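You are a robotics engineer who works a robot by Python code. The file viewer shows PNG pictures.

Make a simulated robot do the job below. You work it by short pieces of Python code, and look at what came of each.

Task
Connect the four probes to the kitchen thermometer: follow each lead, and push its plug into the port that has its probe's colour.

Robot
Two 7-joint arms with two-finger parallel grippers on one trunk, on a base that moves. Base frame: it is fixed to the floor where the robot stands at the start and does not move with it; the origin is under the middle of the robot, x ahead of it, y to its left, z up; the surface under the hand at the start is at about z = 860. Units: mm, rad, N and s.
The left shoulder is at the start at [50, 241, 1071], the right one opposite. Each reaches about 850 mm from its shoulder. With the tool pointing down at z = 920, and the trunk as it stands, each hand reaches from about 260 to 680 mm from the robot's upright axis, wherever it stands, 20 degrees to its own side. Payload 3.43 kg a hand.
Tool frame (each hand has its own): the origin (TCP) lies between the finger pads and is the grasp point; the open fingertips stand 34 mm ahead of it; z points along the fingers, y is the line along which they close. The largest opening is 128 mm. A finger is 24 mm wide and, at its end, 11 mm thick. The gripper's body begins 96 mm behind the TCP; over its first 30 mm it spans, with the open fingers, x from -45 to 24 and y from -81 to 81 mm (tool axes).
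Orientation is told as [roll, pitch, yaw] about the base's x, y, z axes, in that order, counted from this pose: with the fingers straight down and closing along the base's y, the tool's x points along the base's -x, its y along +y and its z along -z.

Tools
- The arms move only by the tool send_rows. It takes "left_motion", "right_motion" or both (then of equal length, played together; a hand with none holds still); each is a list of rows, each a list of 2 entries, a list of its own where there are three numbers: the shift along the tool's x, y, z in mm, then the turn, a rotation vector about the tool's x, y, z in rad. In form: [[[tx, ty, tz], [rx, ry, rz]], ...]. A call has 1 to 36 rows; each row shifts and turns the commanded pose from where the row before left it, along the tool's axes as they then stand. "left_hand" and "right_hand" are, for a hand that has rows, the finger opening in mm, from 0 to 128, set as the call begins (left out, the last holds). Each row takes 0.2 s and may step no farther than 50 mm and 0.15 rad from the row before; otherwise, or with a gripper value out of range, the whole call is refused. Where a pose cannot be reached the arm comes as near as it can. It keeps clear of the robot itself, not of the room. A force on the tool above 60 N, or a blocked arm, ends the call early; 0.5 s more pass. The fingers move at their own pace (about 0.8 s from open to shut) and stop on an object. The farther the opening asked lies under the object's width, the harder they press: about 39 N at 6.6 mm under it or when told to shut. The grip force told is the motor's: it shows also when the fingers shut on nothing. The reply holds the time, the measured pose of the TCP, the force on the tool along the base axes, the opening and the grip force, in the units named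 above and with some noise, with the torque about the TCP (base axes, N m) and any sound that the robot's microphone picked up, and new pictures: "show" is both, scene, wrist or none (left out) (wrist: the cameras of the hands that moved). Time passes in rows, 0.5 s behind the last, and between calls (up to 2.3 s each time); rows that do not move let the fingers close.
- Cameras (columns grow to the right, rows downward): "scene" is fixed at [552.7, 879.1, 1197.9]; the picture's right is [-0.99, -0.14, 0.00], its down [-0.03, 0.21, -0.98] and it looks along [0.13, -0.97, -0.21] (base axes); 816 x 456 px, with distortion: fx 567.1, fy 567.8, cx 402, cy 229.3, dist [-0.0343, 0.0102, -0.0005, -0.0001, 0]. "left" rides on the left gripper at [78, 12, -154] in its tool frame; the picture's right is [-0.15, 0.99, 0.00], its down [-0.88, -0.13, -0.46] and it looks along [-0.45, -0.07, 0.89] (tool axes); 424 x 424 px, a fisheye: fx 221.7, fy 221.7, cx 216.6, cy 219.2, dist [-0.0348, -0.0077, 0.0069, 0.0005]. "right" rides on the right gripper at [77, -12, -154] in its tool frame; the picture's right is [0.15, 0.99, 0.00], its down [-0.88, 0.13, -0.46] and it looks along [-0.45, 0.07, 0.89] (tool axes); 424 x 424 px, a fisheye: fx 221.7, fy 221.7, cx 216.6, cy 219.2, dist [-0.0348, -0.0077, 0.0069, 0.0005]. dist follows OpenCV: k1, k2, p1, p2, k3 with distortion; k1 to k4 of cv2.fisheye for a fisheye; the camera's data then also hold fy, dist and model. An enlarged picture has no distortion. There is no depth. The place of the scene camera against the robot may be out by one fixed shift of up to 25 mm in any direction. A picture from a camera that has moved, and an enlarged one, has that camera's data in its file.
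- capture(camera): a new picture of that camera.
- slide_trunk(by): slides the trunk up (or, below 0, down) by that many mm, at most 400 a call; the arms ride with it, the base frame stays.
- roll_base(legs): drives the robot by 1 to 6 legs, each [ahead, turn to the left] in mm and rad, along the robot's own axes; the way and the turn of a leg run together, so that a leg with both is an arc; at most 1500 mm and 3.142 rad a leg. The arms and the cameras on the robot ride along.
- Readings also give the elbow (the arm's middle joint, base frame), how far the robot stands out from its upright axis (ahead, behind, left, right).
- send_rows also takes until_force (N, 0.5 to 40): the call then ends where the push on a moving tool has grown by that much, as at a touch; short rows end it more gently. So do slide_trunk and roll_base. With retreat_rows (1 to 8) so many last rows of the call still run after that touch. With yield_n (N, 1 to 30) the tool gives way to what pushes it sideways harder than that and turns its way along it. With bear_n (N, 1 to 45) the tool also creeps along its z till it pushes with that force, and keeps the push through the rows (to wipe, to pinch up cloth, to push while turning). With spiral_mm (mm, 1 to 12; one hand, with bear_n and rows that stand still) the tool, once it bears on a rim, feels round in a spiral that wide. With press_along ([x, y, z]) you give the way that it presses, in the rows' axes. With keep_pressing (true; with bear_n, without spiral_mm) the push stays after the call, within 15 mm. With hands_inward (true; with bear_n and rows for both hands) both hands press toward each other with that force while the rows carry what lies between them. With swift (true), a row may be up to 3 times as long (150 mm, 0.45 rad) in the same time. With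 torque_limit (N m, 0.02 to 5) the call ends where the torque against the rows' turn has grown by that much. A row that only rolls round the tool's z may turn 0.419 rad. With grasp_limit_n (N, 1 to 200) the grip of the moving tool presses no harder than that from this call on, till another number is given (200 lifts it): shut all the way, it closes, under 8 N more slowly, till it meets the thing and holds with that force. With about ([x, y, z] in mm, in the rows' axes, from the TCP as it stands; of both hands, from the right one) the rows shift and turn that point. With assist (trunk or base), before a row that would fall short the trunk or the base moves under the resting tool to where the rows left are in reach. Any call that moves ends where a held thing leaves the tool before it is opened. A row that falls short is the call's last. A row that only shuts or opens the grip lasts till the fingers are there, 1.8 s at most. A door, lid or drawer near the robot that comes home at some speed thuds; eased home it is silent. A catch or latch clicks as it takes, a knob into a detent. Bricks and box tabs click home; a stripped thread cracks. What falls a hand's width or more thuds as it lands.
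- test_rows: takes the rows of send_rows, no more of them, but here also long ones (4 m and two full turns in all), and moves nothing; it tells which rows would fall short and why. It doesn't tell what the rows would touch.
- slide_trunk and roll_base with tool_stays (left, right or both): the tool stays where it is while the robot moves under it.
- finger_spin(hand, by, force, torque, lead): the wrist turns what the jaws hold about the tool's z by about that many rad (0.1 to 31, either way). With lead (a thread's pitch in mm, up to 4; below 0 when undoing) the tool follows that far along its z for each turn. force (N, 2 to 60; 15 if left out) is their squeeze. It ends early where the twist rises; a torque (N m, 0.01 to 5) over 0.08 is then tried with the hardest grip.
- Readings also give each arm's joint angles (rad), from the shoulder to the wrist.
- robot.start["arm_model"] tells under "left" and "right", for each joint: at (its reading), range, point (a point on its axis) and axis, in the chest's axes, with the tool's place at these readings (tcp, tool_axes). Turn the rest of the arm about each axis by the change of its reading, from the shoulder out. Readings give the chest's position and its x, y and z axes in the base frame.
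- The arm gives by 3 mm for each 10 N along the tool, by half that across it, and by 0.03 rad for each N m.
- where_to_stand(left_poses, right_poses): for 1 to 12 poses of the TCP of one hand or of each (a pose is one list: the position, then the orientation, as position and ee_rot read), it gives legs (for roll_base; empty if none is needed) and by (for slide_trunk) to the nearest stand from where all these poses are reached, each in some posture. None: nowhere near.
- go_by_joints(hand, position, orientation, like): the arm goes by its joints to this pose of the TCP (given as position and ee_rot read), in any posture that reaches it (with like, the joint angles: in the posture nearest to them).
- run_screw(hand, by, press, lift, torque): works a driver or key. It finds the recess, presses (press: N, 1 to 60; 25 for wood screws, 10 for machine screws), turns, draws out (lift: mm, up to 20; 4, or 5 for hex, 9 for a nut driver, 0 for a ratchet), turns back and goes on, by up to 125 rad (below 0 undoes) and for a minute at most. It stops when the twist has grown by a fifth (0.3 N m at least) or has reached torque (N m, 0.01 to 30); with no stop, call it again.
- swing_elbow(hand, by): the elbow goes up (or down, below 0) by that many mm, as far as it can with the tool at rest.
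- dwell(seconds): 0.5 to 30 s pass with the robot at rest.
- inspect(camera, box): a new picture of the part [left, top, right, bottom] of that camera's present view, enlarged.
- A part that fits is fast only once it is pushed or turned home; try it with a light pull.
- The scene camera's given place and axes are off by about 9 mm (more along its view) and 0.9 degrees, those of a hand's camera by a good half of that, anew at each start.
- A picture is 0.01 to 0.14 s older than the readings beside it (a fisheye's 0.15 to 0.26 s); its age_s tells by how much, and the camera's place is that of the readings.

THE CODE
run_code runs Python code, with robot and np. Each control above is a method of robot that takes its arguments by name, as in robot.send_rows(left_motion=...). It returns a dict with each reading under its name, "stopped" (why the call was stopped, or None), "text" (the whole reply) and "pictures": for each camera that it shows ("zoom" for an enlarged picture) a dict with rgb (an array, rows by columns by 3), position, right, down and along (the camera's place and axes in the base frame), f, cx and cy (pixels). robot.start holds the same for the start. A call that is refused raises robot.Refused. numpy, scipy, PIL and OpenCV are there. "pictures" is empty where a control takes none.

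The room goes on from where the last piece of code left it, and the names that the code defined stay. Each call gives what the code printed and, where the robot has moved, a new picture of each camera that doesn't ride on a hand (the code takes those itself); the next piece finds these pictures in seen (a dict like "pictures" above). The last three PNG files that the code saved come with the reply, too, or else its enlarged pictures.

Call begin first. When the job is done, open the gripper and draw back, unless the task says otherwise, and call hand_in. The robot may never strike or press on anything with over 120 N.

Request:
begin()

```text
The code runs in /workdir/runs/start0.
time: 0.0
left_position: [341.9, 150.1, 1183.4]
left_ee_rot: [-0.003, 0.002, 0.002]
left_contact_force: [0.6, 0.1, 0.3]
left_wrist_torque: [-0.01, 0.0, 0.0]
left_gripper_width: 128.0
left_finger_force: 0.1
left_joint angles: [2.438, 0.564, -1.56, 1.552, 2.353, -2.011, 1.178]
left_elbow: [224.6, 390.2, 1277.8]
right_position: [415.2, -147.7, 1263.6]
right_ee_rot: [0.003, -0.003, -0.001]
right_contact_force: [0.9, 0.6, 0.1]
right_wrist_torque: [0.01, -0.03, 0.01]
right_gripper_width: 127.9
right_finger_force: 0.1
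right_joint angles: [2.768, 0.106, -2.456, 0.871, -0.347, 2.011, -2.665]
right_elbow: [174.6, -263.9, 1353.7]
trunk travel left (down, up): [-242.0, 159.0]
robot x, y, heading: [2.9, 3.4, 0.002]
stands out: [461.0, 280.0, 451.0, 333.0]
chest position: [-0.2, 0.9, 1070.8]
chest axes: [[1.0, 0.0, 0.0], [0.0, 1.0, 0.0], [0.0, 0.0, 1.0]]
at 0 s; pictures: scene
```

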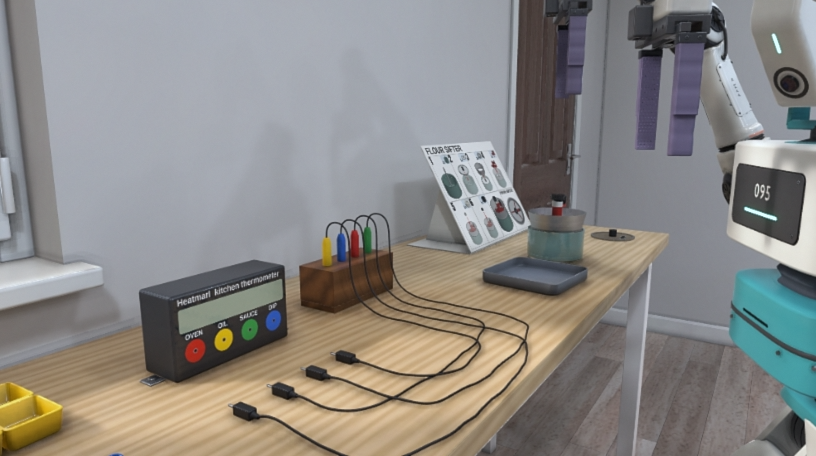

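```python
from PIL import Image
import cv2
print(robot.start.keys())
print(robot.start['arm_model'])
def save(p,name,scale=1):
    im=Image.fromarray(np.asarray(p['rgb']).astype(np.uint8))
    if scale!=1: im=im.resize((int(im.width*scale),int(im.height*scale)),Image.LANCZOS)
    im.save(name)
def pinfo(p): return {k:(v if k!='rgb' else np.asarray(v).shape) for k,v in p.items()}
r=robot.capture(camera='left'); save(r['pictures']['left'],'l.png',2); print(pinfo(r['pictures']['left']))
r=robot.capture(camera='right'); save(r['pictures']['right'],'r.png',2); print(pinfo(r['pictures']['right']))
r=robot.inspect(camera='scene',box=[130,180,570,456]); save(r['pictures']['zoom'],'z.png'); print(pinfo(r['pictures']['zoom']))
print(r['text'])
```

```text
dict_keys(['stopped', 'text', 'time', 'left_position', 'left_ee_rot', 'left_contact_force', 'left_wrist_torque', 'left_gripper_width', 'left_finger_force', 'left_joint angles', 'left_elbow', 'right_position', 'right_ee_rot', 'right_contact_force', 'right_wrist_torque', 'right_gripper_width', 'right_finger_force', 'right_joint angles', 'right_elbow', 'trunk travel left (down, up)', 'robot x, y, heading', 'stands out', 'chest position', 'chest axes', 'pictures', 'arm_model'])
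{'left': {'at': [2.43822, 0.56392, -1.5605, 1.55107, 2.3534, -2.0101, 1.17722], 'range': [[-1.15192, 2.96706], [-0.40143, 2.56563], [-2.56563, 2.56563], [0.03491, 2.51327], [-2.86234, 2.86234], [-2.00713, 2.00713], [-3.00197, 3.00197]], 'point': [[50.0, 176.7, 0.0], [50.0, 241.1, 0.0], [100.8, 290.9, 59.9], [226.2, 389.9, 208.1], [270.5, 320.9, 261.8], [341.6, 150.6, 348.9], [341.5, 150.5, 293.9]], 'axis': [[0.0, -1.0, 0.0], [-0.7627, 0.0, 0.6468], [-0.5466, -0.5345, -0.6446], [0.7662, -0.0087, -0.6425], [-0.3485, 0.8344, -0.4269], [-0.9231, -0.3846, 0.0019], [0.001, 0.0024, 1.0]], 'slides': [False, False, False, False, False, False, False], 'tcp': [341.3, 150.1, 112.9], 'tool_axes': [[-1.0, -0.0012, 0.001], [-0.0012, 1.0, -0.0024], [-0.001, -0.0024, -1.0]]}, 'right': {'at': [2.76844, 0.10699, -2.45585, 0.87092, -0.34697, 2.00992, -2.66494], 'range': [[-1.15192, 2.96706], [-0.40143, 2.56563], [-2.56563, 2.56563], [0.03491, 2.51327], [-2.86234, 2.86234], [-2.00713, 2.00713], [-3.00197, 3.00197]], 'point': [[50.0, -176.8, 0.0], [50.0, -241.2, 0.0], [83.7, -251.1, 86.1], [177.3, -261.7, 282.6], [250.3, -231.8, 340.8], [414.3, -147.6, 428.3], [414.4, -147.4, 373.3]], 'axis': [[0.0, -1.0, 0.0], [0.9312, 0.0, -0.3645], [0.3624, -0.1068, 0.9259], [-0.5596, 0.7695, 0.3078], [0.8035, 0.4128, 0.4288], [-0.4572, 0.8893, 0.0006], [0.0033, 0.0024, -1.0]], 'slides': [False, False, False, False, False, False, False], 'tcp': [415.0, -147.0, 192.3], 'tool_axes': [[-1.0, 0.0017, -0.0033], [0.0017, 1.0, 0.0024], [0.0033, 0.0024, -1.0]]}}
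{'position': array([ 263.7,  162.6, 1337.3]), 'right': array([ 0.1447,  0.9895, -0.0017]), 'down': array([ 0.8813, -0.128 ,  0.4549]), 'along': array([ 0.4499, -0.0673, -0.8905]), 'f': 221.7, 'cx': 216.6, 'cy': 219.2, 'fy': 221.7, 'dist': array([-0.0348, -0.0077,  0.0069,  0.0005]), 'model': 'fisheye', 'age_s': 0.208, 'rgb': (424, 424, 3)}
{'position': array([ 336.8, -158.8, 1416.8]), 'right': array([-1.453e-01,  9.894e-01,  8.000e-04]), 'down': array([0.8792, 0.1287, 0.4586]), 'along': array([ 0.4537,  0.0673, -0.8887]), 'f': 221.7, 'cx': 216.6, 'cy': 219.2, 'fy': 221.7, 'dist': array([-0.0348, -0.0077,  0.0069,  0.0005]), 'model': 'fisheye', 'age_s': 0.226, 'rgb': (424, 424, 3)}
{'position': array([ 552.7,  879.1, 1197.9]), 'right': array([-0.9906, -0.1367,  0.    ]), 'down': array([-0.0285,  0.2063, -0.9781]), 'along': array([ 0.1337, -0.9689, -0.2082]), 'f': 920.4, 'cx': 493.9, 'cy': 80.2, 'age_s': 0.046, 'rgb': (453, 816, 3)}
1.62 times; it has an f, cx and cy of its own
at 0 s; pictures: l.png, r.png, z.png
```

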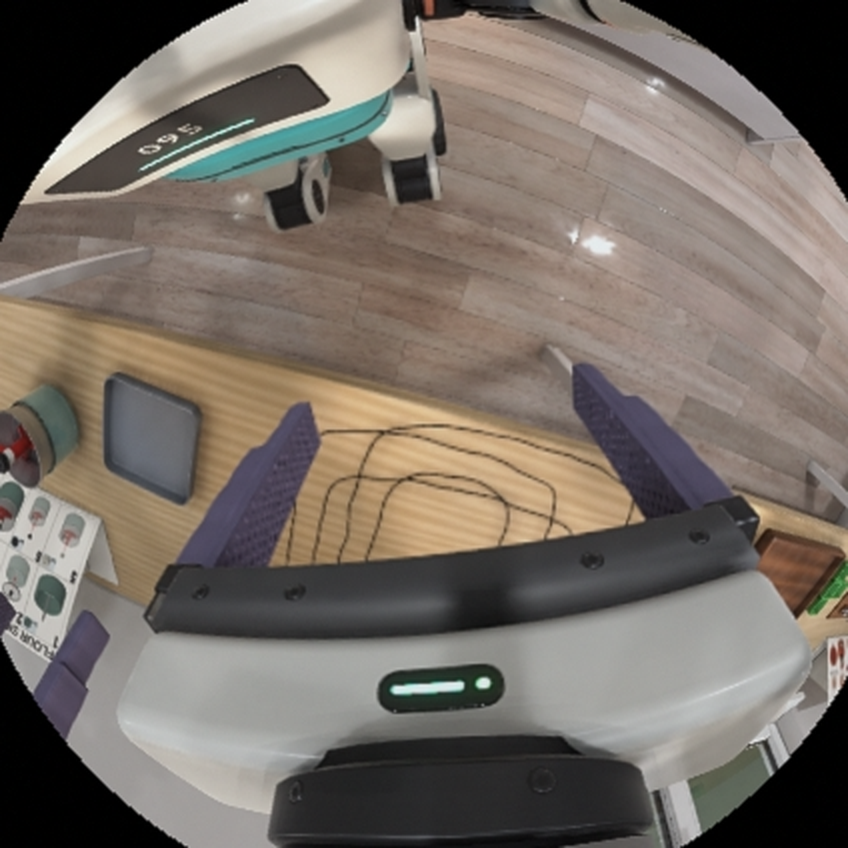

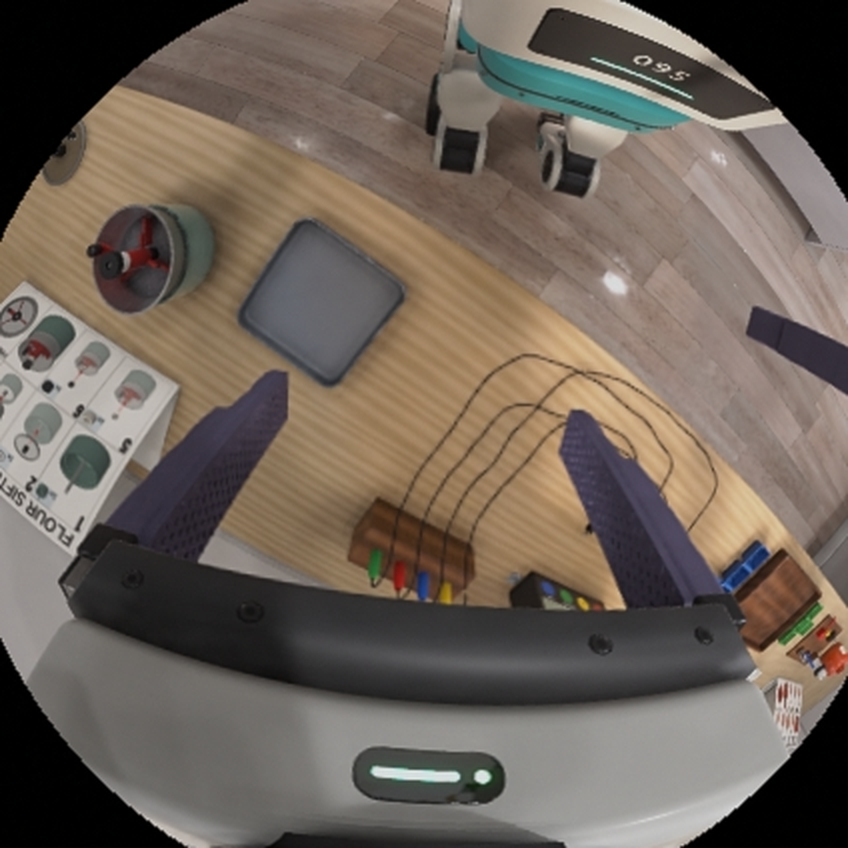

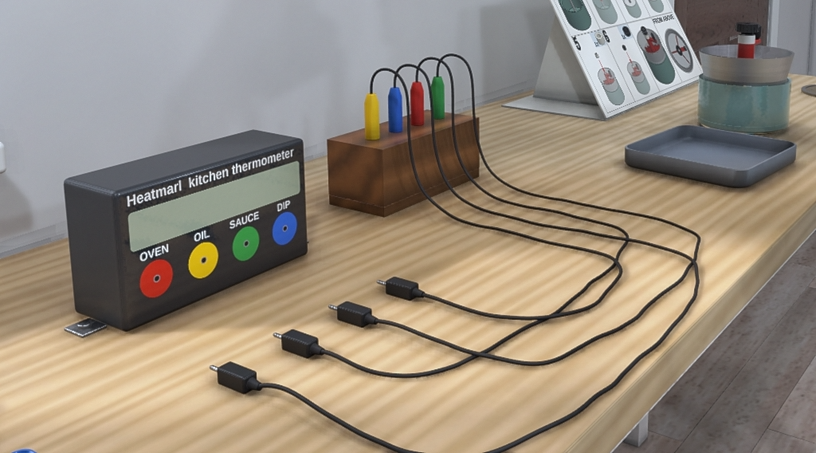

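```python
def ray(p,u,v):
    f=p['f']; fy=p.get('fy',f)
    x=(u-p['cx'])/f; y=(v-p['cy'])/fy
    if 'dist' in p and p.get('dist') is not None:
        K=np.array([[f,0,p['cx']],[0,fy,p['cy']],[0,0,1.]])
        pt=np.array([[[u,v]]],float)
        if p.get('model')=='fisheye':
            x,y=cv2.fisheye.undistortPoints(pt,K,np.array(p['dist'],float))[0,0]
        else:
            x,y=cv2.undistortPoints(pt,K,np.array(p['dist'],float))[0,0]
    d=np.array(p['right'])*x+np.array(p['down'])*y+np.array(p['along'])
    return np.array(p['position'],float), d/np.linalg.norm(d)
def onz(p,u,v,z):
    o,d=ray(p,u,v); return o+d*(z-o[2])/d[2]
def proj(p,P):
    P=np.atleast_2d(np.array(P,float))-np.array(p['position'])
    c=np.stack([P@np.array(p['right']),P@np.array(p['down']),P@np.array(p['along'])],1)
    f=p['f']; fy=p.get('fy',f)
    K=np.array([[f,0,p['cx']],[0,fy,p['cy']],[0,0,1.]])
    if p.get('dist') is not None:
        if p.get('model')=='fisheye':
            return cv2.fisheye.projectPoints(c[None],np.zeros(3),np.zeros(3),K,np.array(p['dist'],float))[0][0]
        return cv2.projectPoints(c,np.zeros(3),np.zeros(3),K,np.array(p['dist'],float))[0][:,0]
    return np.stack([f*c[:,0]/c[:,2]+p['cx'],fy*c[:,1]/c[:,2]+p['cy']],1)
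def tri(rays):
    A=np.zeros((3,3));b=np.zeros(3)
    for o,d in rays:
        M=np.eye(3)-np.outer(d,d);A+=M;b+=M@o
    P=np.linalg.solve(A,b)
    return P,[float(np.linalg.norm(np.cross(P-o,d))) for o,d in rays]
np.set_printoptions(precision=3,suppress=True)
Z0=r['pictures']['zoom']
for n,(u,v) in dict(p1=(402,288),p2=(354,314),p3=(299,343),p4=(236,377)).items(): print(n,onz(Z0,u,v,866))
for n,(u,v) in dict(c1=(125,331),c2=(307,254),c0=(76,314),b1=(383,216),b0=(329,205),b2=(479,178),e1=(570,453),e2=(815,205)).items(): print(n,onz(Z0,u,v,860))
for i,b in enumerate([[400,270,550,400],[310,200,430,310],[210,330,380,440]]):
    r=robot.inspect(camera='scene',box=b); save(r['pictures']['zoom'],f'z{i}.png')
```

```text
p1 [727.671 176.14  866.   ]
p2 [754.047 228.089 866.   ]
p3 [781.01  279.233 866.   ]
p4 [807.568 331.389 866.   ]
c1 [924.942 268.464 860.   ]
c2 [836.055 103.198 860.   ]
c0 [979.08  246.872 860.   ]
b1 [791.237  -4.67  860.   ]
b0 [857.376 -29.474 860.   ]
b2 [ 711.52  -143.664  860.   ]
e1 [575.205 377.793 860.   ]
e2 [ 338.796 -101.037  860.   ]
at 0 s; pictures: z0.png, z1.png, z2.png
```

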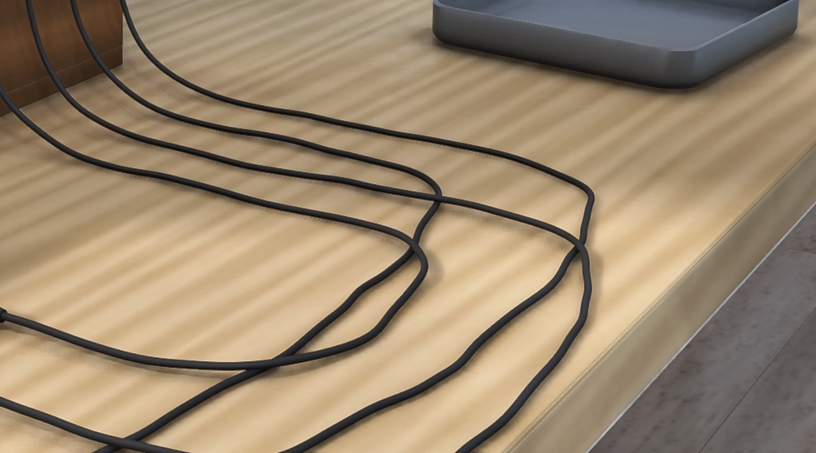

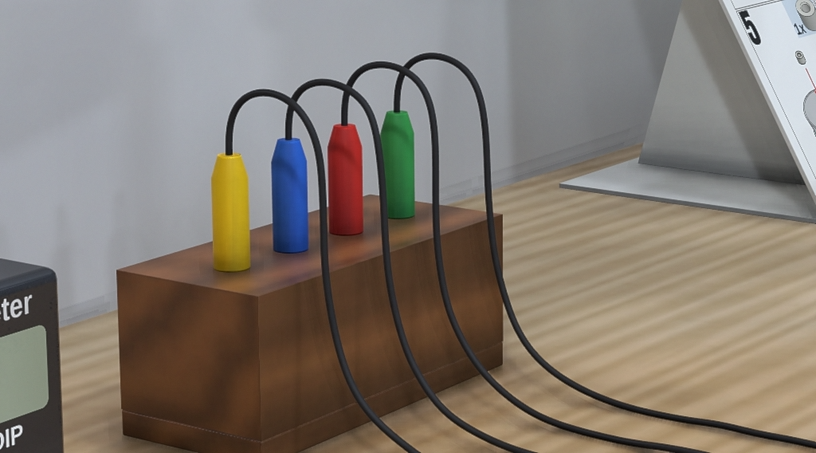

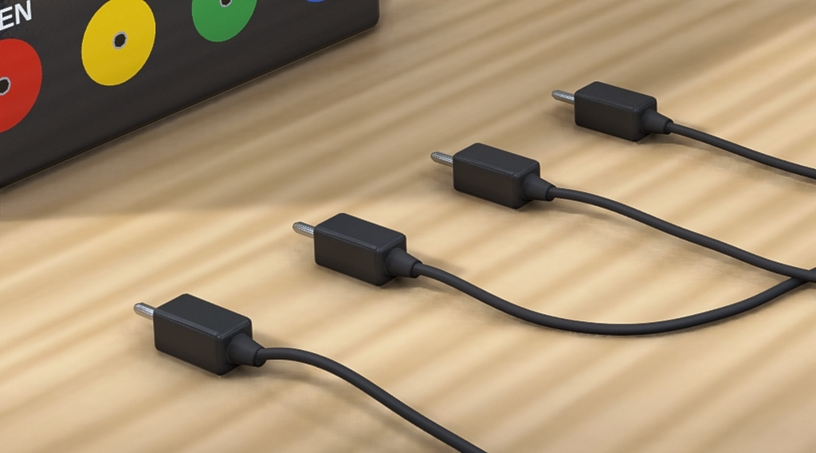

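```python
L0=robot.capture(camera='left')['pictures']['left']; R0=robot.capture(camera='right')['pictures']['right']
S0=robot.start['pictures']['scene']
th=np.radians(-26.6); N=np.array([np.cos(th),np.sin(th),0]); T=np.array([-np.sin(th),np.cos(th),0])
def nt(P): return np.array([P@N,P@T,P[2]])
for n,(u,v) in dict(w1=(300,228),w2=(412,200),leg1=(550,350),leg0=(148,256),leg2=(812,465)).items(): P=onz(L0,u/2,v/2,0 if n[0]=='l' else 60);print(n,P,nt(P))
for n,(u,v) in dict(w1=(458,172),w2=(575,195)).items(): P=onz(R0,u/2,v/2,60);print(n,P,nt(P))
for n,(u,v) in dict(e0=(0,296),e1=(300,370),e2=(560,435),e3=(840,525)).items(): P=onz(L0,u/2,v/2,860);print(n,P,nt(P))
for n,(u,v) in dict(e0=(130,88),e1=(400,215),e2=(600,345),e3=(800,535)).items(): P=onz(R0,u/2,v/2,860);print(n,P,nt(P))
print(tri([ray(L0,148/2,256/2),ray(S0,628,456)]))
r=robot.inspect(camera='left',box=[40,0,300,200]); save(r['pictures']['zoom'],'z0.png')
r=robot.inspect(camera='right',box=[180,150,380,320]); save(r['pictures']['zoom'],'z1.png')
r=robot.inspect(camera='left',box=[140,190,330,300]); save(r['pictures']['zoom'],'z2.png')
print(robot.where_to_stand(left_poses=[[728,176,900,0,0,th],[807,331,900,0,0,th],[900,250,940,0,0,th],[830,120,940,0,0,th]]))
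```

```text
w1 [ 179.271 -215.67    60.   ] [ 256.864 -112.572   60.   ]
w2 [164.06  115.365  60.   ] [ 95.039 176.614  60.   ]
leg1 [679.576 476.079  -0.   ] [394.477 729.975  -0.   ]
leg0 [  96.35  -812.345    0.   ] [ 449.887 -683.221    0.   ]
leg2 [1359.742 1915.148    0.   ] [ 358.294 2321.274    0.   ]
w1 [ 146.069 -111.963   60.   ] [180.741 -34.708  60.   ]
w2 [138.873 251.052  60.   ] [ 11.763 286.66   60.   ]
e0 [ 137.284 -549.443  860.   ] [ 368.771 -429.816  860.   ]
e1 [393.772 -14.365 860.   ] [358.525 163.47  860.   ]
e2 [522.789 282.945 860.   ] [340.763 487.08  860.   ]
e3 [848.588 989.61  860.   ] [ 315.662 1264.827  860.   ]
e0 [ 109.434 -644.652  860.   ] [ 386.499 -527.418  860.   ]
e1 [ 324.346 -201.011  860.   ] [380.02  -34.506 860.   ]
e2 [446.672  87.179 860.   ] [360.358 277.953 860.   ]
e3 [750.552 784.857 860.   ] [ 319.682 1037.849  860.   ]
(array([ 115.517, -642.194,  226.638]), [10.243854906505018, 10.243854906505117])
{'stopped': None, 'text': 'legs: [[0.0, 0.464], [335.4, 0.0], [0.0, -0.726]]\nby: 100.0', 'legs': [[0.0, 0.464], [335.4, 0.0], [0.0, -0.726]], 'by': 100.0, 'pictures': {}}
at 0 s; pictures: scene, z0.png, z1.png, z2.png
```

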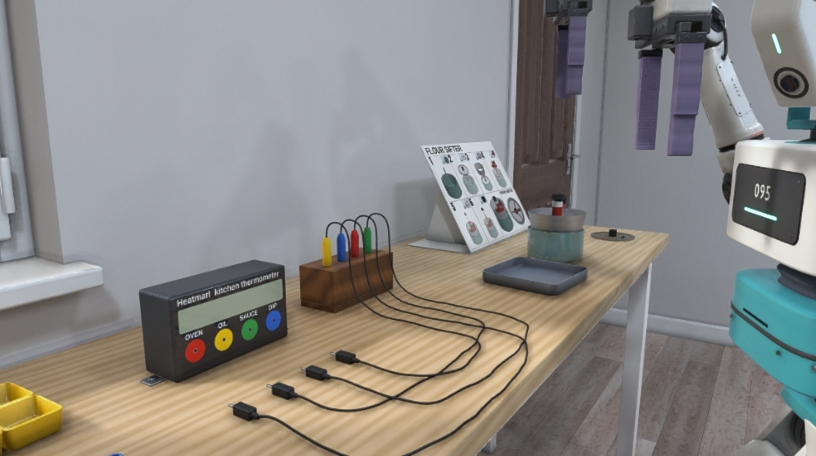

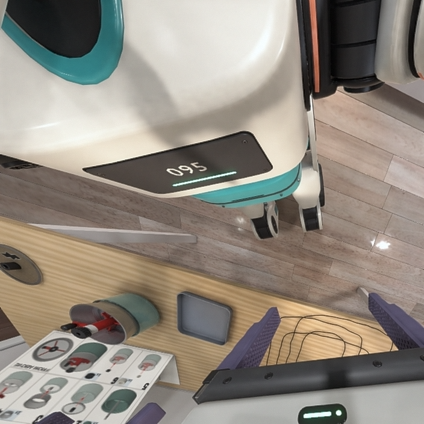

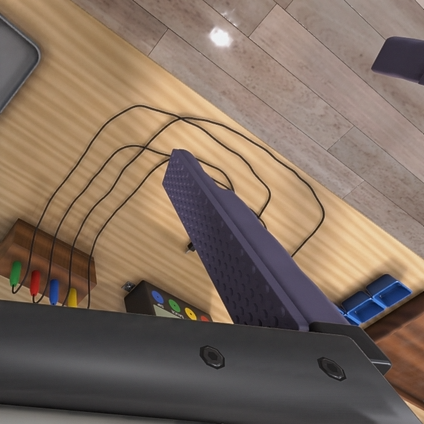

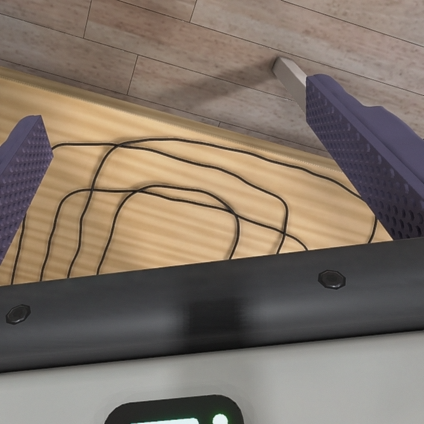

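```python
th=np.radians(-24.8); N=np.array([np.cos(th),np.sin(th),0]); T=np.array([-np.sin(th),np.cos(th),0])
def W(n,t,z): return N*n+T*t+np.array([0,0,z])
g=W(105,370,0)-np.array([2.9,3.4,0]); h=np.arctan2(g[1],g[0]); d=np.hypot(g[0],g[1]); print(g,h,d)
r=robot.roll_base(legs=[[0,float(h)],[float(d),0],[0,float(th-h)]]); print(r['text'])
r=robot.capture(camera='left'); save(r['pictures']['left'],'l.png',2)
r=robot.capture(camera='right'); save(r['pictures']['right'],'r.png',2)
```

```text
[247.614 288.435   0.   ] 0.8614036191743998 380.14143420248433
time: 7.9
left_position: [622.0, 286.4, 1183.5]
left_ee_rot: [0.0, 0.0, -0.428]
left_contact_force: [-0.1, 0.4, -0.2]
left_wrist_torque: [-0.01, 0.01, 0.03]
left_gripper_width: 128.0
left_finger_force: 0.2
left_joint angles: [2.436, 0.565, -1.559, 1.552, 2.351, -2.011, 1.178]
left_elbow: [614.2, 551.1, 1280.3]
right_position: [564.0, -13.6, 1262.8]
right_ee_rot: [0.002, -0.003, -0.43]
right_contact_force: [0.8, 1.0, 0.7]
right_wrist_torque: [0.01, 0.01, 0.04]
right_gripper_width: 127.9
right_finger_force: 0.1
right_joint angles: [2.768, 0.11, -2.452, 0.873, -0.349, 2.009, -2.663]
right_elbow: [299.2, -18.1, 1354.1]
trunk travel left (down, up): [-242.0, 159.0]
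robot x, y, heading: [249.1, 291.2, -0.431]
stands out: [460.0, 280.0, 452.0, 334.0]
chest position: [248.2, 292.5, 1070.7]
chest axes: [[0.9092, -0.4164, 0.0], [0.4164, 0.9092, -0.0001], [0.0, 0.0001, 1.0]]
at 8 s; pictures: scene, l.png, r.png
```

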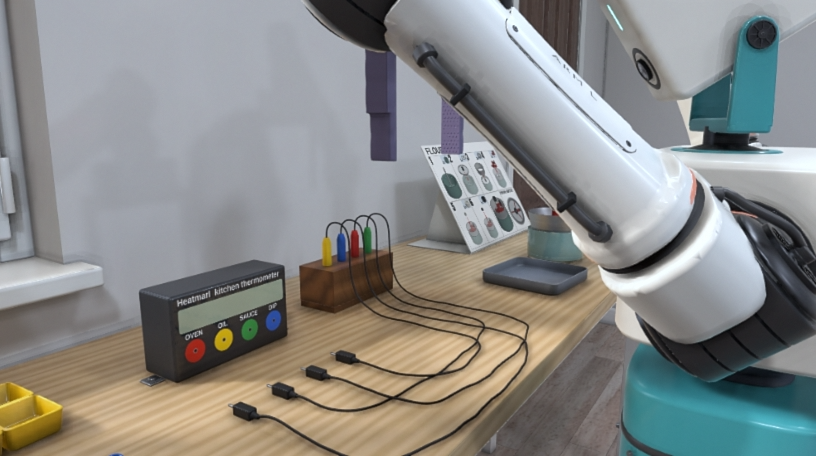

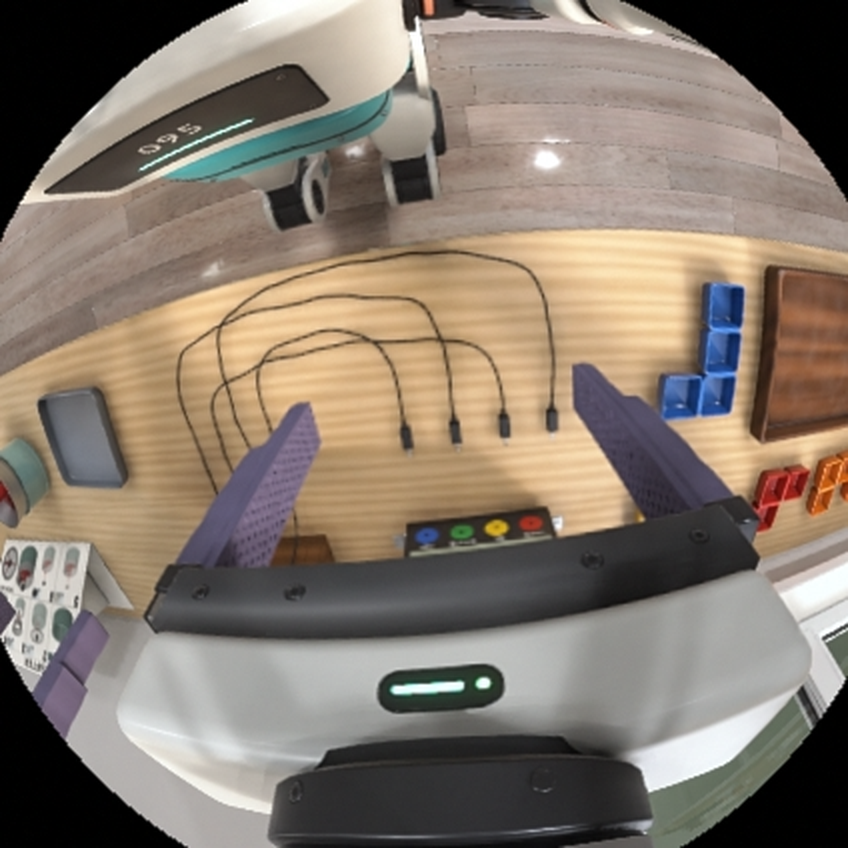

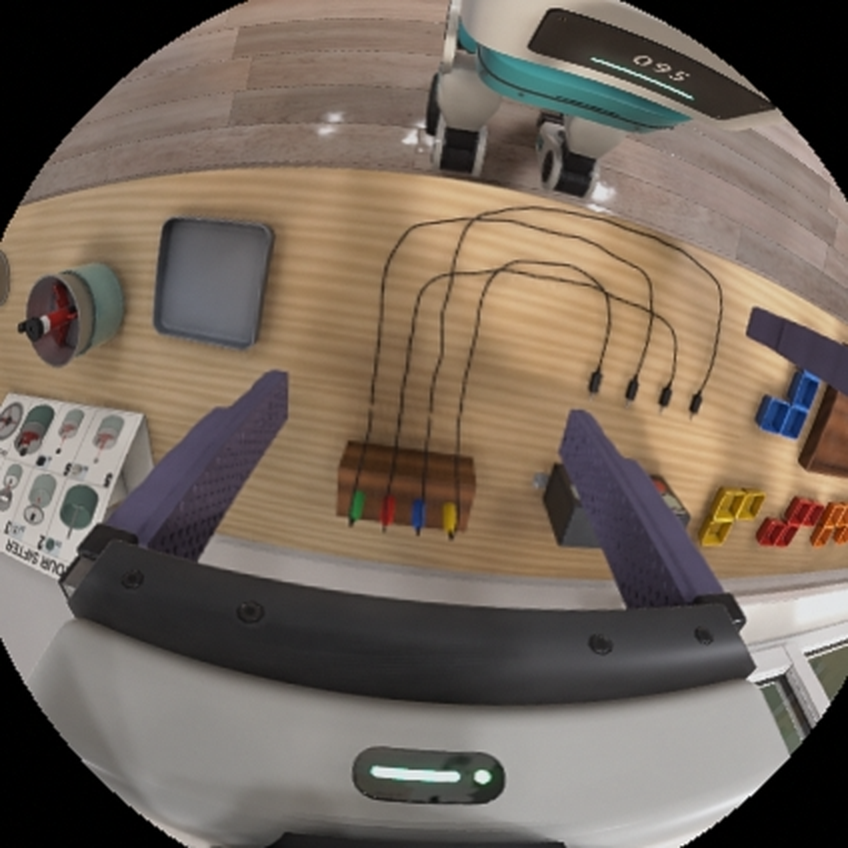

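```python
L1=robot.capture(camera='left')['pictures']['left']; R1=robot.capture(camera='right')['pictures']['right']
r=robot.inspect(camera='right',box=[165,90,375,280]); RZ=r['pictures']['zoom']; save(RZ,'z0.png',2)
r=robot.inspect(camera='left',box=[80,115,290,280]); LZ=r['pictures']['zoom']; save(LZ,'z1.png',2)
r=robot.inspect(camera='right',box=[200,90,340,170]); save(r['pictures']['zoom'],'z2.png',2)
```

```text
at 8 s; pictures: z0.png, z1.png, z2.png
```

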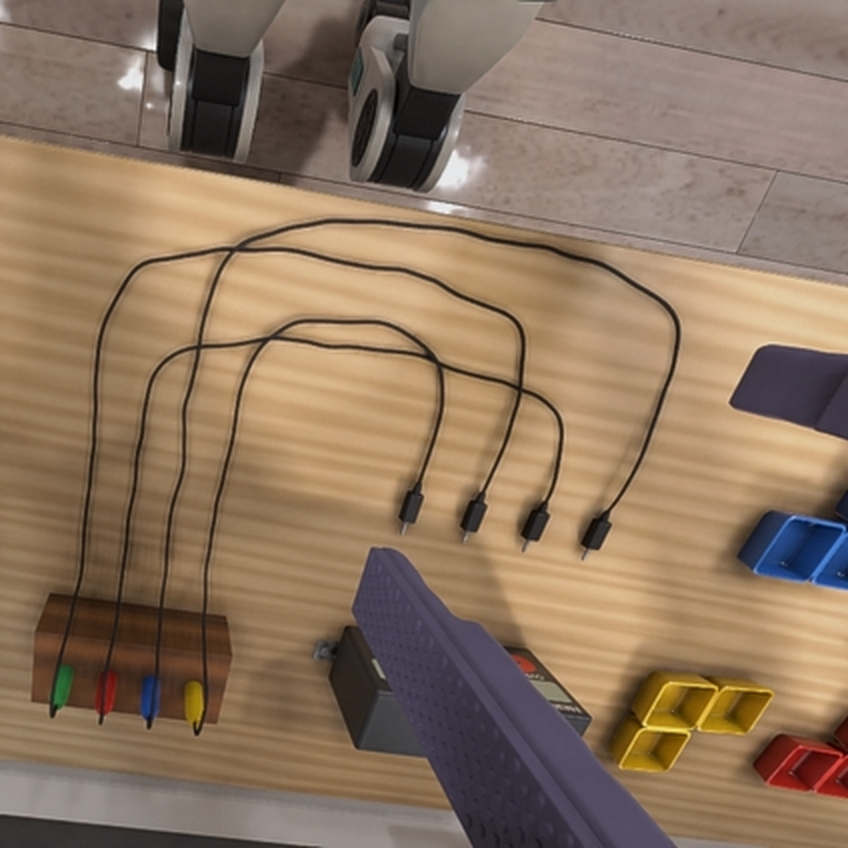

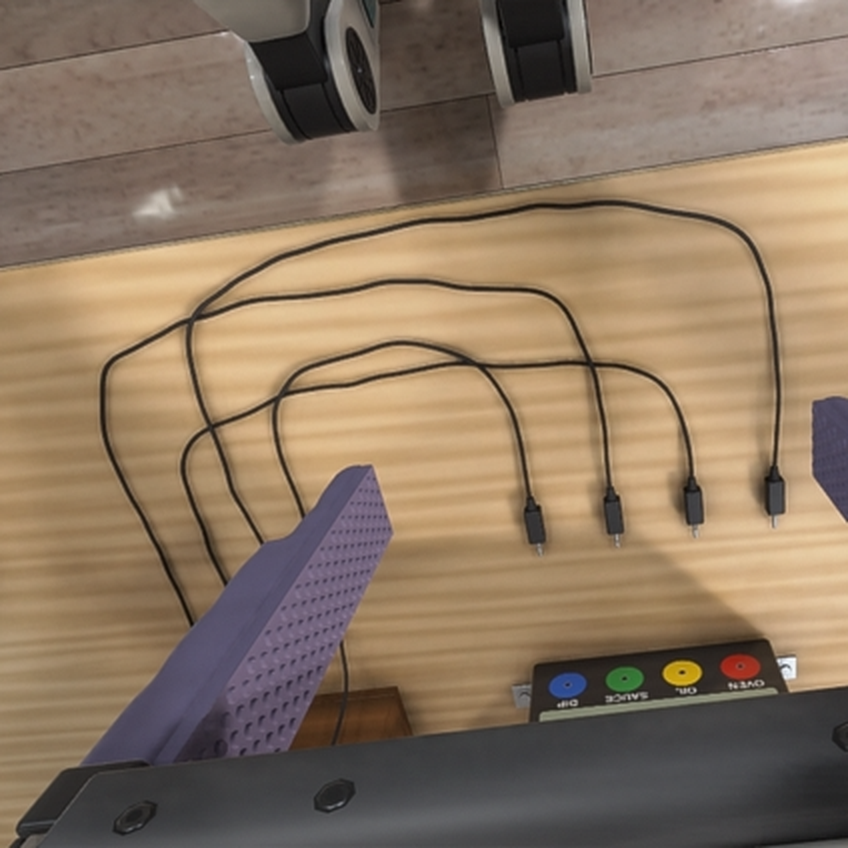

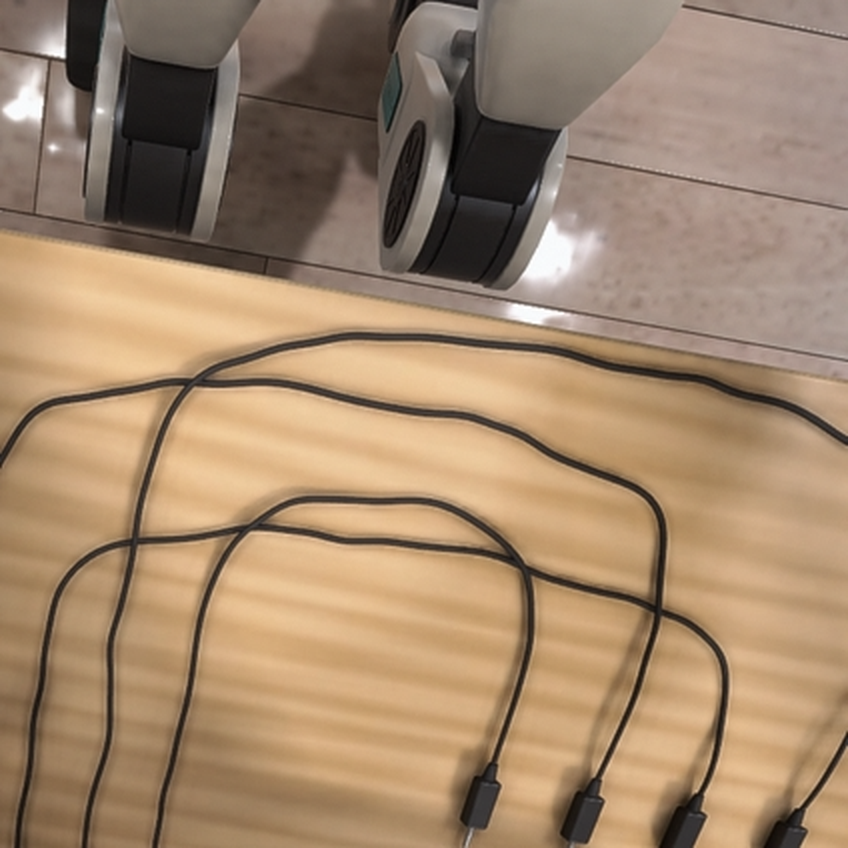

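```python
from scipy.spatial.transform import Rotation as Rot
RD=np.diag([-1.,1,-1])
def Rof(e): return Rot.from_euler('xyz',e).as_matrix()@RD
def eof(R): return Rot.from_matrix(R@RD).as_euler('xyz')
last={'r':None}
def rd():
    r=robot.capture(camera='scene'); return r
print(rd().keys())
def hsvmask(rgb,col):
    h=cv2.cvtColor(np.asarray(rgb).astype(np.uint8),cv2.COLOR_RGB2HSV).astype(int); H,S,V=h[...,0],h[...,1],h[...,2]
    if col=='red': return ((H<8)|(H>172))&(S>130)&(V>70)
    if col=='yellow': return (H>19)&(H<35)&(S>160)&(V>90)
    if col=='green': return (H>50)&(H<85)&(S>80)&(V>50)
    if col=='blue': return (H>100)&(H<122)&(S>110)&(V>70)
r=robot.inspect(camera='scene',box=[170,300,306,376]); SZ=r['pictures']['zoom']; save(SZ,'z0.png'); print(pinfo(SZ))
r=robot.inspect(camera='left',box=[195,200,285,290]); LZ2=r['pictures']['zoom']; save(LZ2,'z1.png',2); print(pinfo(LZ2))
for nm,a,b in [('p1',(535,524),(412,506)),('p2',(615,515),(474,515)),('p3',(694,506),(535,524)),('p4',(775,496),(597,533))]:
    P,e=tri([ray(LZ,a[0]/2,a[1]/2),ray(RZ,b[0]/2,b[1]/2)]); print(nm,P,nt(P),e, nt(onz(LZ,a[0]/2,a[1]/2,868)))
for nm,a,b in [('blue',(568,685),(285,228)),('green',(625,679),(246,243)),('yellow',(682,673),(203,260)),('red',(740,667),(156,278))]:
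    P,e=tri([ray(LZ,a[0]/2,a[1]/2),ray(Z0,*b)]); print(nm,P,nt(P),e)
for nm,a,b in [('p1',(535,524),(402,288)),('p2',(615,515),(354,314)),('p3',(694,506),(299,343)),('p4',(775,496),(236,377))]:
    P,e=tri([ray(LZ,a[0]/2,a[1]/2),ray(Z0,*b)]); print(nm,P,nt(P),e)
```

```text
dict_keys(['stopped', 'text', 'taken', 'pictures'])
{'position': array([ 552.7,  879.1, 1197.9]), 'right': array([-0.991, -0.137,  0.   ]), 'down': array([-0.029,  0.206, -0.978]), 'along': array([ 0.134, -0.969, -0.208]), 'f': 3334.1, 'cx': 1377.9, 'cy': -416.1, 'age_s': 0.068, 'rgb': (453, 816, 3)}
{'position': array([ 554.8,  331.7, 1337.8]), 'right': array([ 0.543,  0.839, -0.002]), 'down': array([ 0.748, -0.483,  0.455]), 'along': array([ 0.381, -0.249, -0.89 ]), 'f': 974.7, 'cx': 99.0, 'cy': 87.7, 'age_s': 0.197, 'rgb': (424, 424, 3)}
p1 [742.405 172.193 861.134] [601.712 467.716 861.134] [1.1001522238889516, 1.1001522238885213] [597.138 468.412 868.   ]
p2 [767.406 226.966 863.094] [601.433 527.925 863.094] [0.8836072914000523, 0.8836072914000295] [598.051 527.732 868.   ]
p3 [790.728 280.143 867.266] [600.298 585.98  867.266] [1.0150883132680426, 1.0150883132680555] [598.85  585.546 868.   ]
p4 [812.989 333.252 872.886] [598.229 643.528 872.886] [1.531026549510055, 1.5310265495101203] [599.039 644.044 868.   ]
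blue [851.785 126.596 896.612] [720.13  472.204 896.612] [5.272163843996389, 5.272163843996535]
green [871.179 167.069 897.135] [720.759 517.079 897.135] [4.625309872935784, 4.62530987293611]
yellow [891.125 206.828 896.773] [722.189 561.538 896.773] [3.918798005167681, 3.9187980051677505]
red [910.588 247.117 897.255] [722.958 606.276 897.255] [3.2774939336555957, 3.2774939336555913]
p1 [733.19  174.623 866.947] [592.328 466.057 866.947] [5.385964973772055, 5.385964973771826]
p2 [758.808 228.172 867.803] [593.121 525.413 867.803] [5.075312785669646, 5.075312785669313]
p3 [784.549 280.15  868.094] [594.686 583.394 868.094] [4.169110712546837, 4.169110712546788]
p4 [809.927 332.991 868.354] [595.56  642.007 868.354] [3.364677039335878, 3.3646770393359384]
at 8 s; pictures: z0.png, z1.png
```

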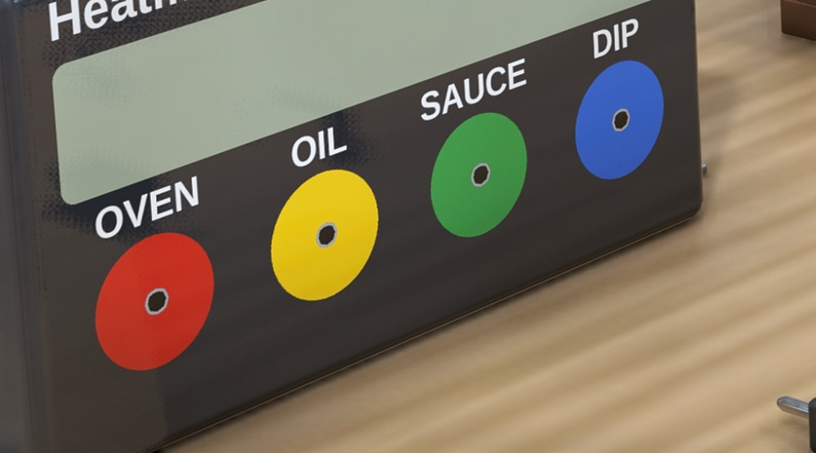

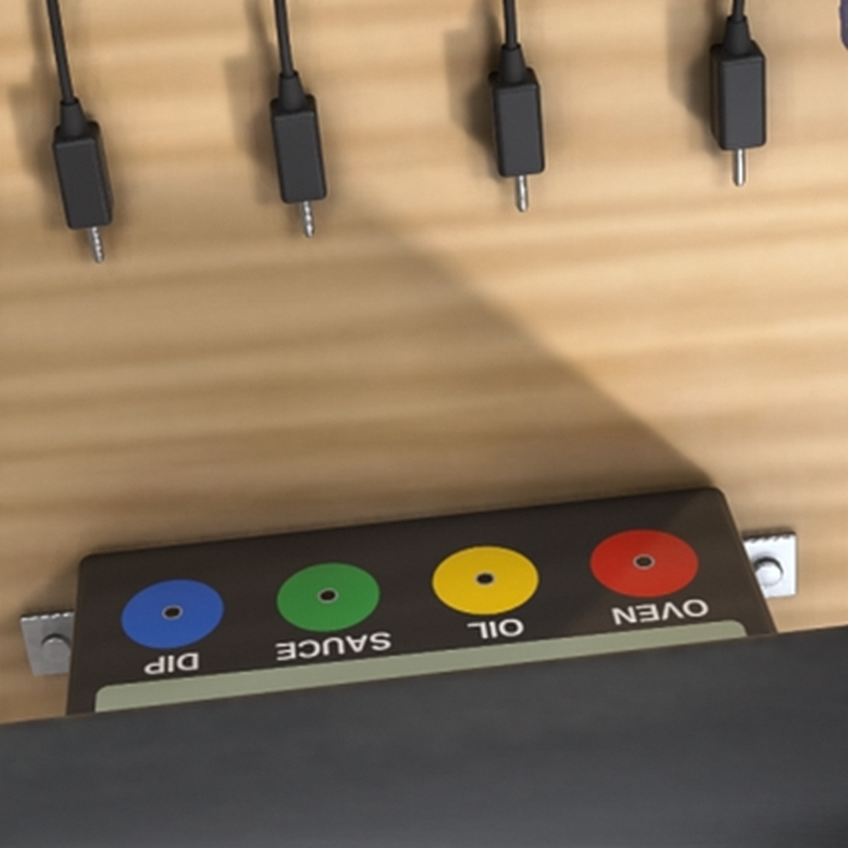

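```python
def state(r,hand='left'):
    return np.array(r[hand+'_position'],float),Rof(r[hand+'_ee_rot'])
def mkrows(p0,R0,p1,R1,step=25,astep=0.1,nmin=1):
    rv=Rot.from_matrix(R0.T@R1).as_rotvec()
    n=int(max(nmin,np.ceil(np.linalg.norm(p1-p0)/step),np.ceil(np.linalg.norm(rv)/astep)))
    rows=[];R=R0.copy();dp=(p1-p0)/n
    for i in range(n):
        rows.append([[float(x) for x in R.T@dp],[float(x) for x in rv/n]])
        R=R@Rot.from_rotvec(rv/n).as_matrix()
    return rows
ZR=[[0.,0.,0.],[0.,0.,0.]]
def upd(r):
    last['r']=r; return r
def brief(r,hand='left'):
    p,R=state(r,hand); e=np.array(r[hand+'_ee_rot']); F=np.array(r[hand+'_contact_force'])
    print(f"t={r['time']} ntz={nt(p).round(1)} e={e} F(n,t,z)={nt(F).round(1)} w={r[hand+'_gripper_width']} gf={r[hand+'_finger_force']} stop={r['stopped']}")
    extra=[l for l in r['text'].split('\n') if not (l.startswith(('left_','right_','time','trunk travel','robot x','stands out','chest')))]
    if extra: print('   ',extra)
def Rt(pitch=0.,dyaw=0.,roll=0.): return Rof([roll,pitch,th+dyaw])
def goto(p,R,hand='left',step=25,astep=0.1,grip=None,hold=0,quiet=False,**kw):
    p0,R0=state(last['r'],hand)
    rows=mkrows(p0,R0,np.array(p,float),R,step,astep)+[ZR]*hold
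    a={hand+'_motion':rows}
    if grip is not None: a[hand+'_hand']=grip
    r=upd(robot.send_rows(**a,**kw))
    if not quiet: brief(r,hand)
    return r
r=upd(robot.dwell(seconds=0.5)); brief(r); brief(r,'right')
p0,R0_=state(r)
pts=[W(560,540,1020),W(598,528,900),W(598,644,900),W(598,468,900),W(705,472,928),W(705,606,928)]
rows=[];p,R=p0,R0_
for q in pts:
    rows+=mkrows(p,R,q,Rt(),step=1000,astep=1); p,R=q,Rt()
print(robot.test_rows(left_motion=rows)['text'])
```

```text
t=8.4 ntz=[ 444.6  520.7 1183.4] e=[ 0.     0.    -0.428] F(n,t,z)=[ 0.2 -0.2 -0.5] w=128.0 gf=0.0 stop=None
t=8.4 ntz=[ 517.8  224.  1262.7] e=[ 0.002 -0.003 -0.43 ] F(n,t,z)=[-0.3 -1.2 -0.2] w=127.9 gf=0.1 stop=None
every row is in reach
at 8 s; pictures: scene
```

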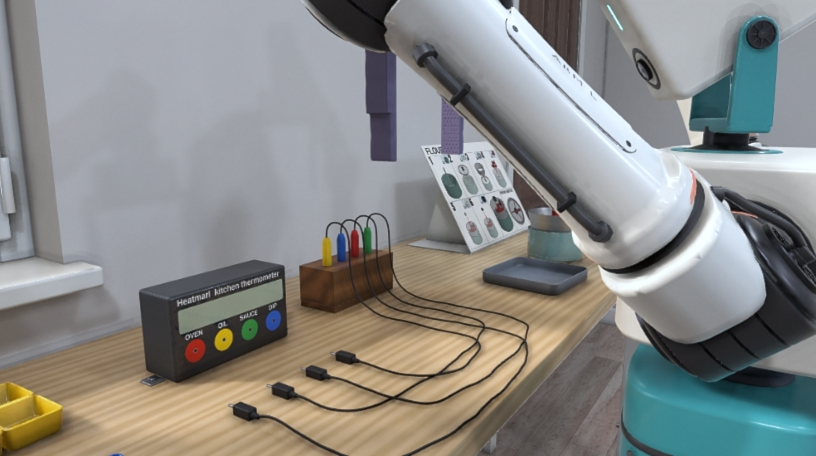

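```python
r=goto(W(620,540,1030),Rt(),hold=2); print(r['left_joint angles'],r['left_elbow'],r['chest position'])
views=[]
def zoomat(cam,P,half,base=None):
    if base is None: base=robot.capture(camera=cam)['pictures'][cam]
    u,v=proj(base,P)[0]
    if cam=='scene': box=[u-half,v-half*0.56,u+half,v+half*0.56]
    else: box=[u-half,v-half,u+half,v+half]
    return robot.inspect(camera=cam,box=[int(round(b)) for b in box])['pictures']['zoom']
Lc=robot.capture(camera='left')['pictures']['left']; save(Lc,'l.png',2)
z=zoomat('left',W(660,540,880),75,Lc); save(z,'z0.png',2)
```

```text
t=11.0 ntz=[ 617.7  541.6 1029.7] e=[ 0.     0.    -0.428] F(n,t,z)=[0.8 0.  0.9] w=128.0 gf=0.0 stop=None
    ["left joints allow a turn about the tool's z of: [3.84, -2.443]"]
[2.105, 0.48, -1.799, 1.293, 2.018, -1.728, 0.794] [671.1, 502.8, 1211.9] [247.2, 293.0, 1068.9]
at 11 s; pictures: scene, l.png, z0.png
```

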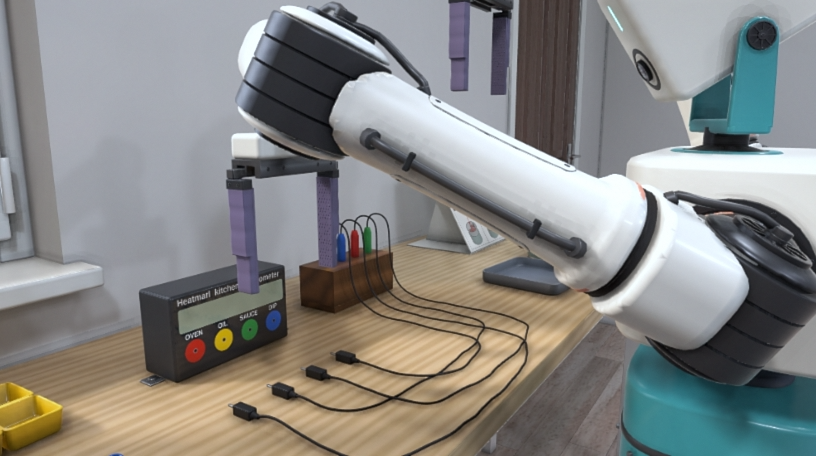

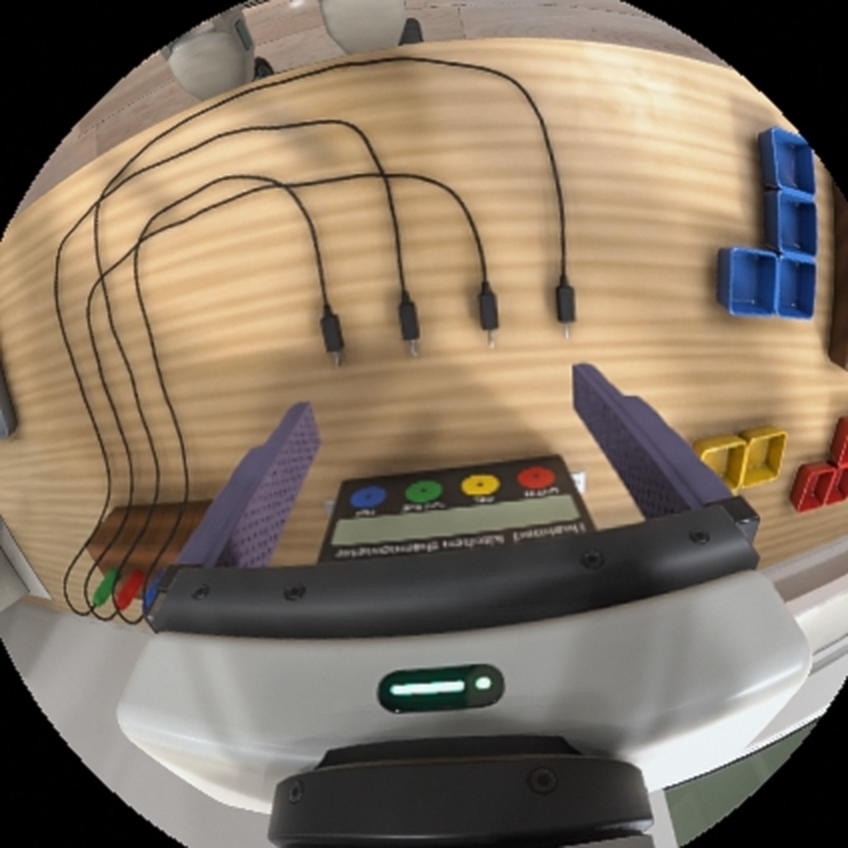

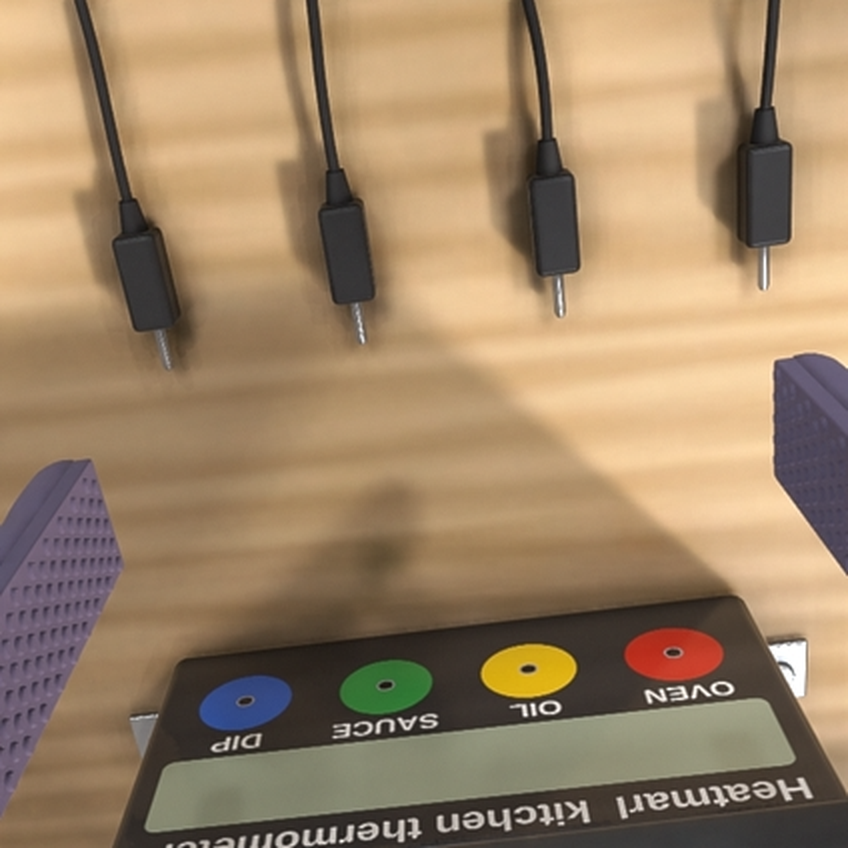

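```python
from scipy import ndimage as ndi
PORT={'blue':W(720.5,472,896.7),'green':W(721,517,897),'yellow':W(722,561.5,897),'red':W(723,606,897)}
def findport(p,col,guess):
    m=hsvmask(p['rgb'],col); m=ndi.binary_opening(m,iterations=1)
    lab,n=ndi.label(m)
    best=None
    for i in range(1,n+1):
        c=lab==i
        if c.sum()<300: continue
        f=ndi.binary_fill_holes(c); hole=f&~c
        hl,hn=ndi.label(hole)
        if hn==0: continue
        sz=ndi.sum(hole,hl,range(1,hn+1)); k=int(np.argmax(sz))+1
        if sz[k-1]<0.01*f.sum(): continue
        cy,cx=ndi.center_of_mass(hl==k); fy,fx=ndi.center_of_mass(f)
        d=np.hypot(cx-guess[0],cy-guess[1])
        if best is None or d<best[0]: best=(d,cx,cy,fx,fy,f.sum())
    return best
obs=[]; pics=[]
def survey(tag):
    base=robot.capture(camera='left')['pictures']['left']
    for col,P in PORT.items():
        z=zoomat('left',P,35,base); g=proj(z,P)[0]
        b=findport(z,col,g)
        if b is None: print(tag,col,'none'); continue
        if np.hypot(b[1]-b[3],b[2]-b[4])>4: print(tag,col,'partial',b); continue
        obs.append((tag,col,{k:v for k,v in z.items() if k!='rgb'},b[1],b[2])); print(tag,col,(np.array(b[1:3])-g).round(1),end='; ')
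    print()
    pics.append((tag,base,[zoomat('left',W(600,t,868),35,base) for t in (468,528,586,644)]))
survey('a')
for tag,(n,t,z,pi,dy) in dict(b=(640,540,960+60,0,0.6),c=(640,540,1020,0,-0.6),d=(620,540,960,0,0),e=(620,540,970,-0.45,0),f=(640,600,1020,-0.3,-0.3),g=(640,470,1020,-0.3,0.3)).items():
    goto(W(n,t,z),Rt(pi,dy),hold=3); survey(tag)
```

```text
a blue [14.5 27. ]; a green [10.7 27.6]; a yellow [ 7.9 25.3]; a red [ 5.7 22.8]; 
t=12.9 ntz=[ 640.9  537.8 1020.5] e=[0.    0.004 0.158] F(n,t,z)=[-0.3  0.1 -0.6] w=128.0 gf=0.1 stop=None
    ["left joints allow a turn about the tool's z of: [4.363, -1.745]"]
b blue none
b green [-7.1 19.7]; b yellow [-8.5 16.2]; b red [-9.3 12.2]; 
t=16.0 ntz=[ 639.6  540.6 1020.7] e=[-0.002 -0.004 -1.025] F(n,t,z)=[ 1.1  0.3 -0.6] w=128.0 gf=0.1 stop=None
    ["left joints allow a turn about the tool's z of: [3.142, -2.967]"]
c blue [27.7 31.1]; c green [23.6 34.5]; c yellow [18.2 34.3]; c red none

t=17.9 ntz=[619.5 539.5 960.1] e=[ 0.004  0.    -0.439] F(n,t,z)=[-0.3 -0.3  0.5] w=128.0 gf=0.0 stop=None
    ["left joints allow a turn about the tool's z of: [3.84, -2.443]"]
d blue [ 5.9 20.3]; d green [-1.3 21.3]; d yellow [-6.8 20. ]; d red [-11.4  16.9]; 
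t=19.6 ntz=[621.5 539.1 969.9] e=[-0.004 -0.447 -0.429] F(n,t,z)=[-0.2  0.   0.3] w=128.0 gf=0.0 stop=None
    ["left joints allow a turn about the tool's z of: [4.014, -1.745]"]
e blue [11.3 22.5]; e green [ 2.4 22.7]; e yellow [-4.3 21.6]; e red [-10.6  19. ]; 
t=21.1 ntz=[ 639.4  601.  1021.7] e=[ 0.002 -0.306 -0.739] F(n,t,z)=[ 0.5 -0.2 -0.9] w=128.0 gf=0.0 stop=None
    ["left joints allow a turn about the tool's z of: [3.491, -2.618]"]
f blue [32.6 23.8]; f green [29.1 26.6]; f yellow [25.1 28. ]; f red [20.1 28.2]; 
t=23.2 ntz=[ 640.7  470.  1018.5] e=[ 0.007 -0.299 -0.132] F(n,t,z)=[-0.2  0.4  0.9] w=128.0 gf=0.0 stop=None
    ["left joints allow a turn about the tool's z of: [4.363, -1.745]"]
g blue [-15.6  35.2]; g green [-21.3  32.3]; g yellow [-23.   27.6]; g red [-23.4  22.1];
at 23 s; pictures: scene, 100_zoom.png, 101_zoom.png, 102_zoom.png
```

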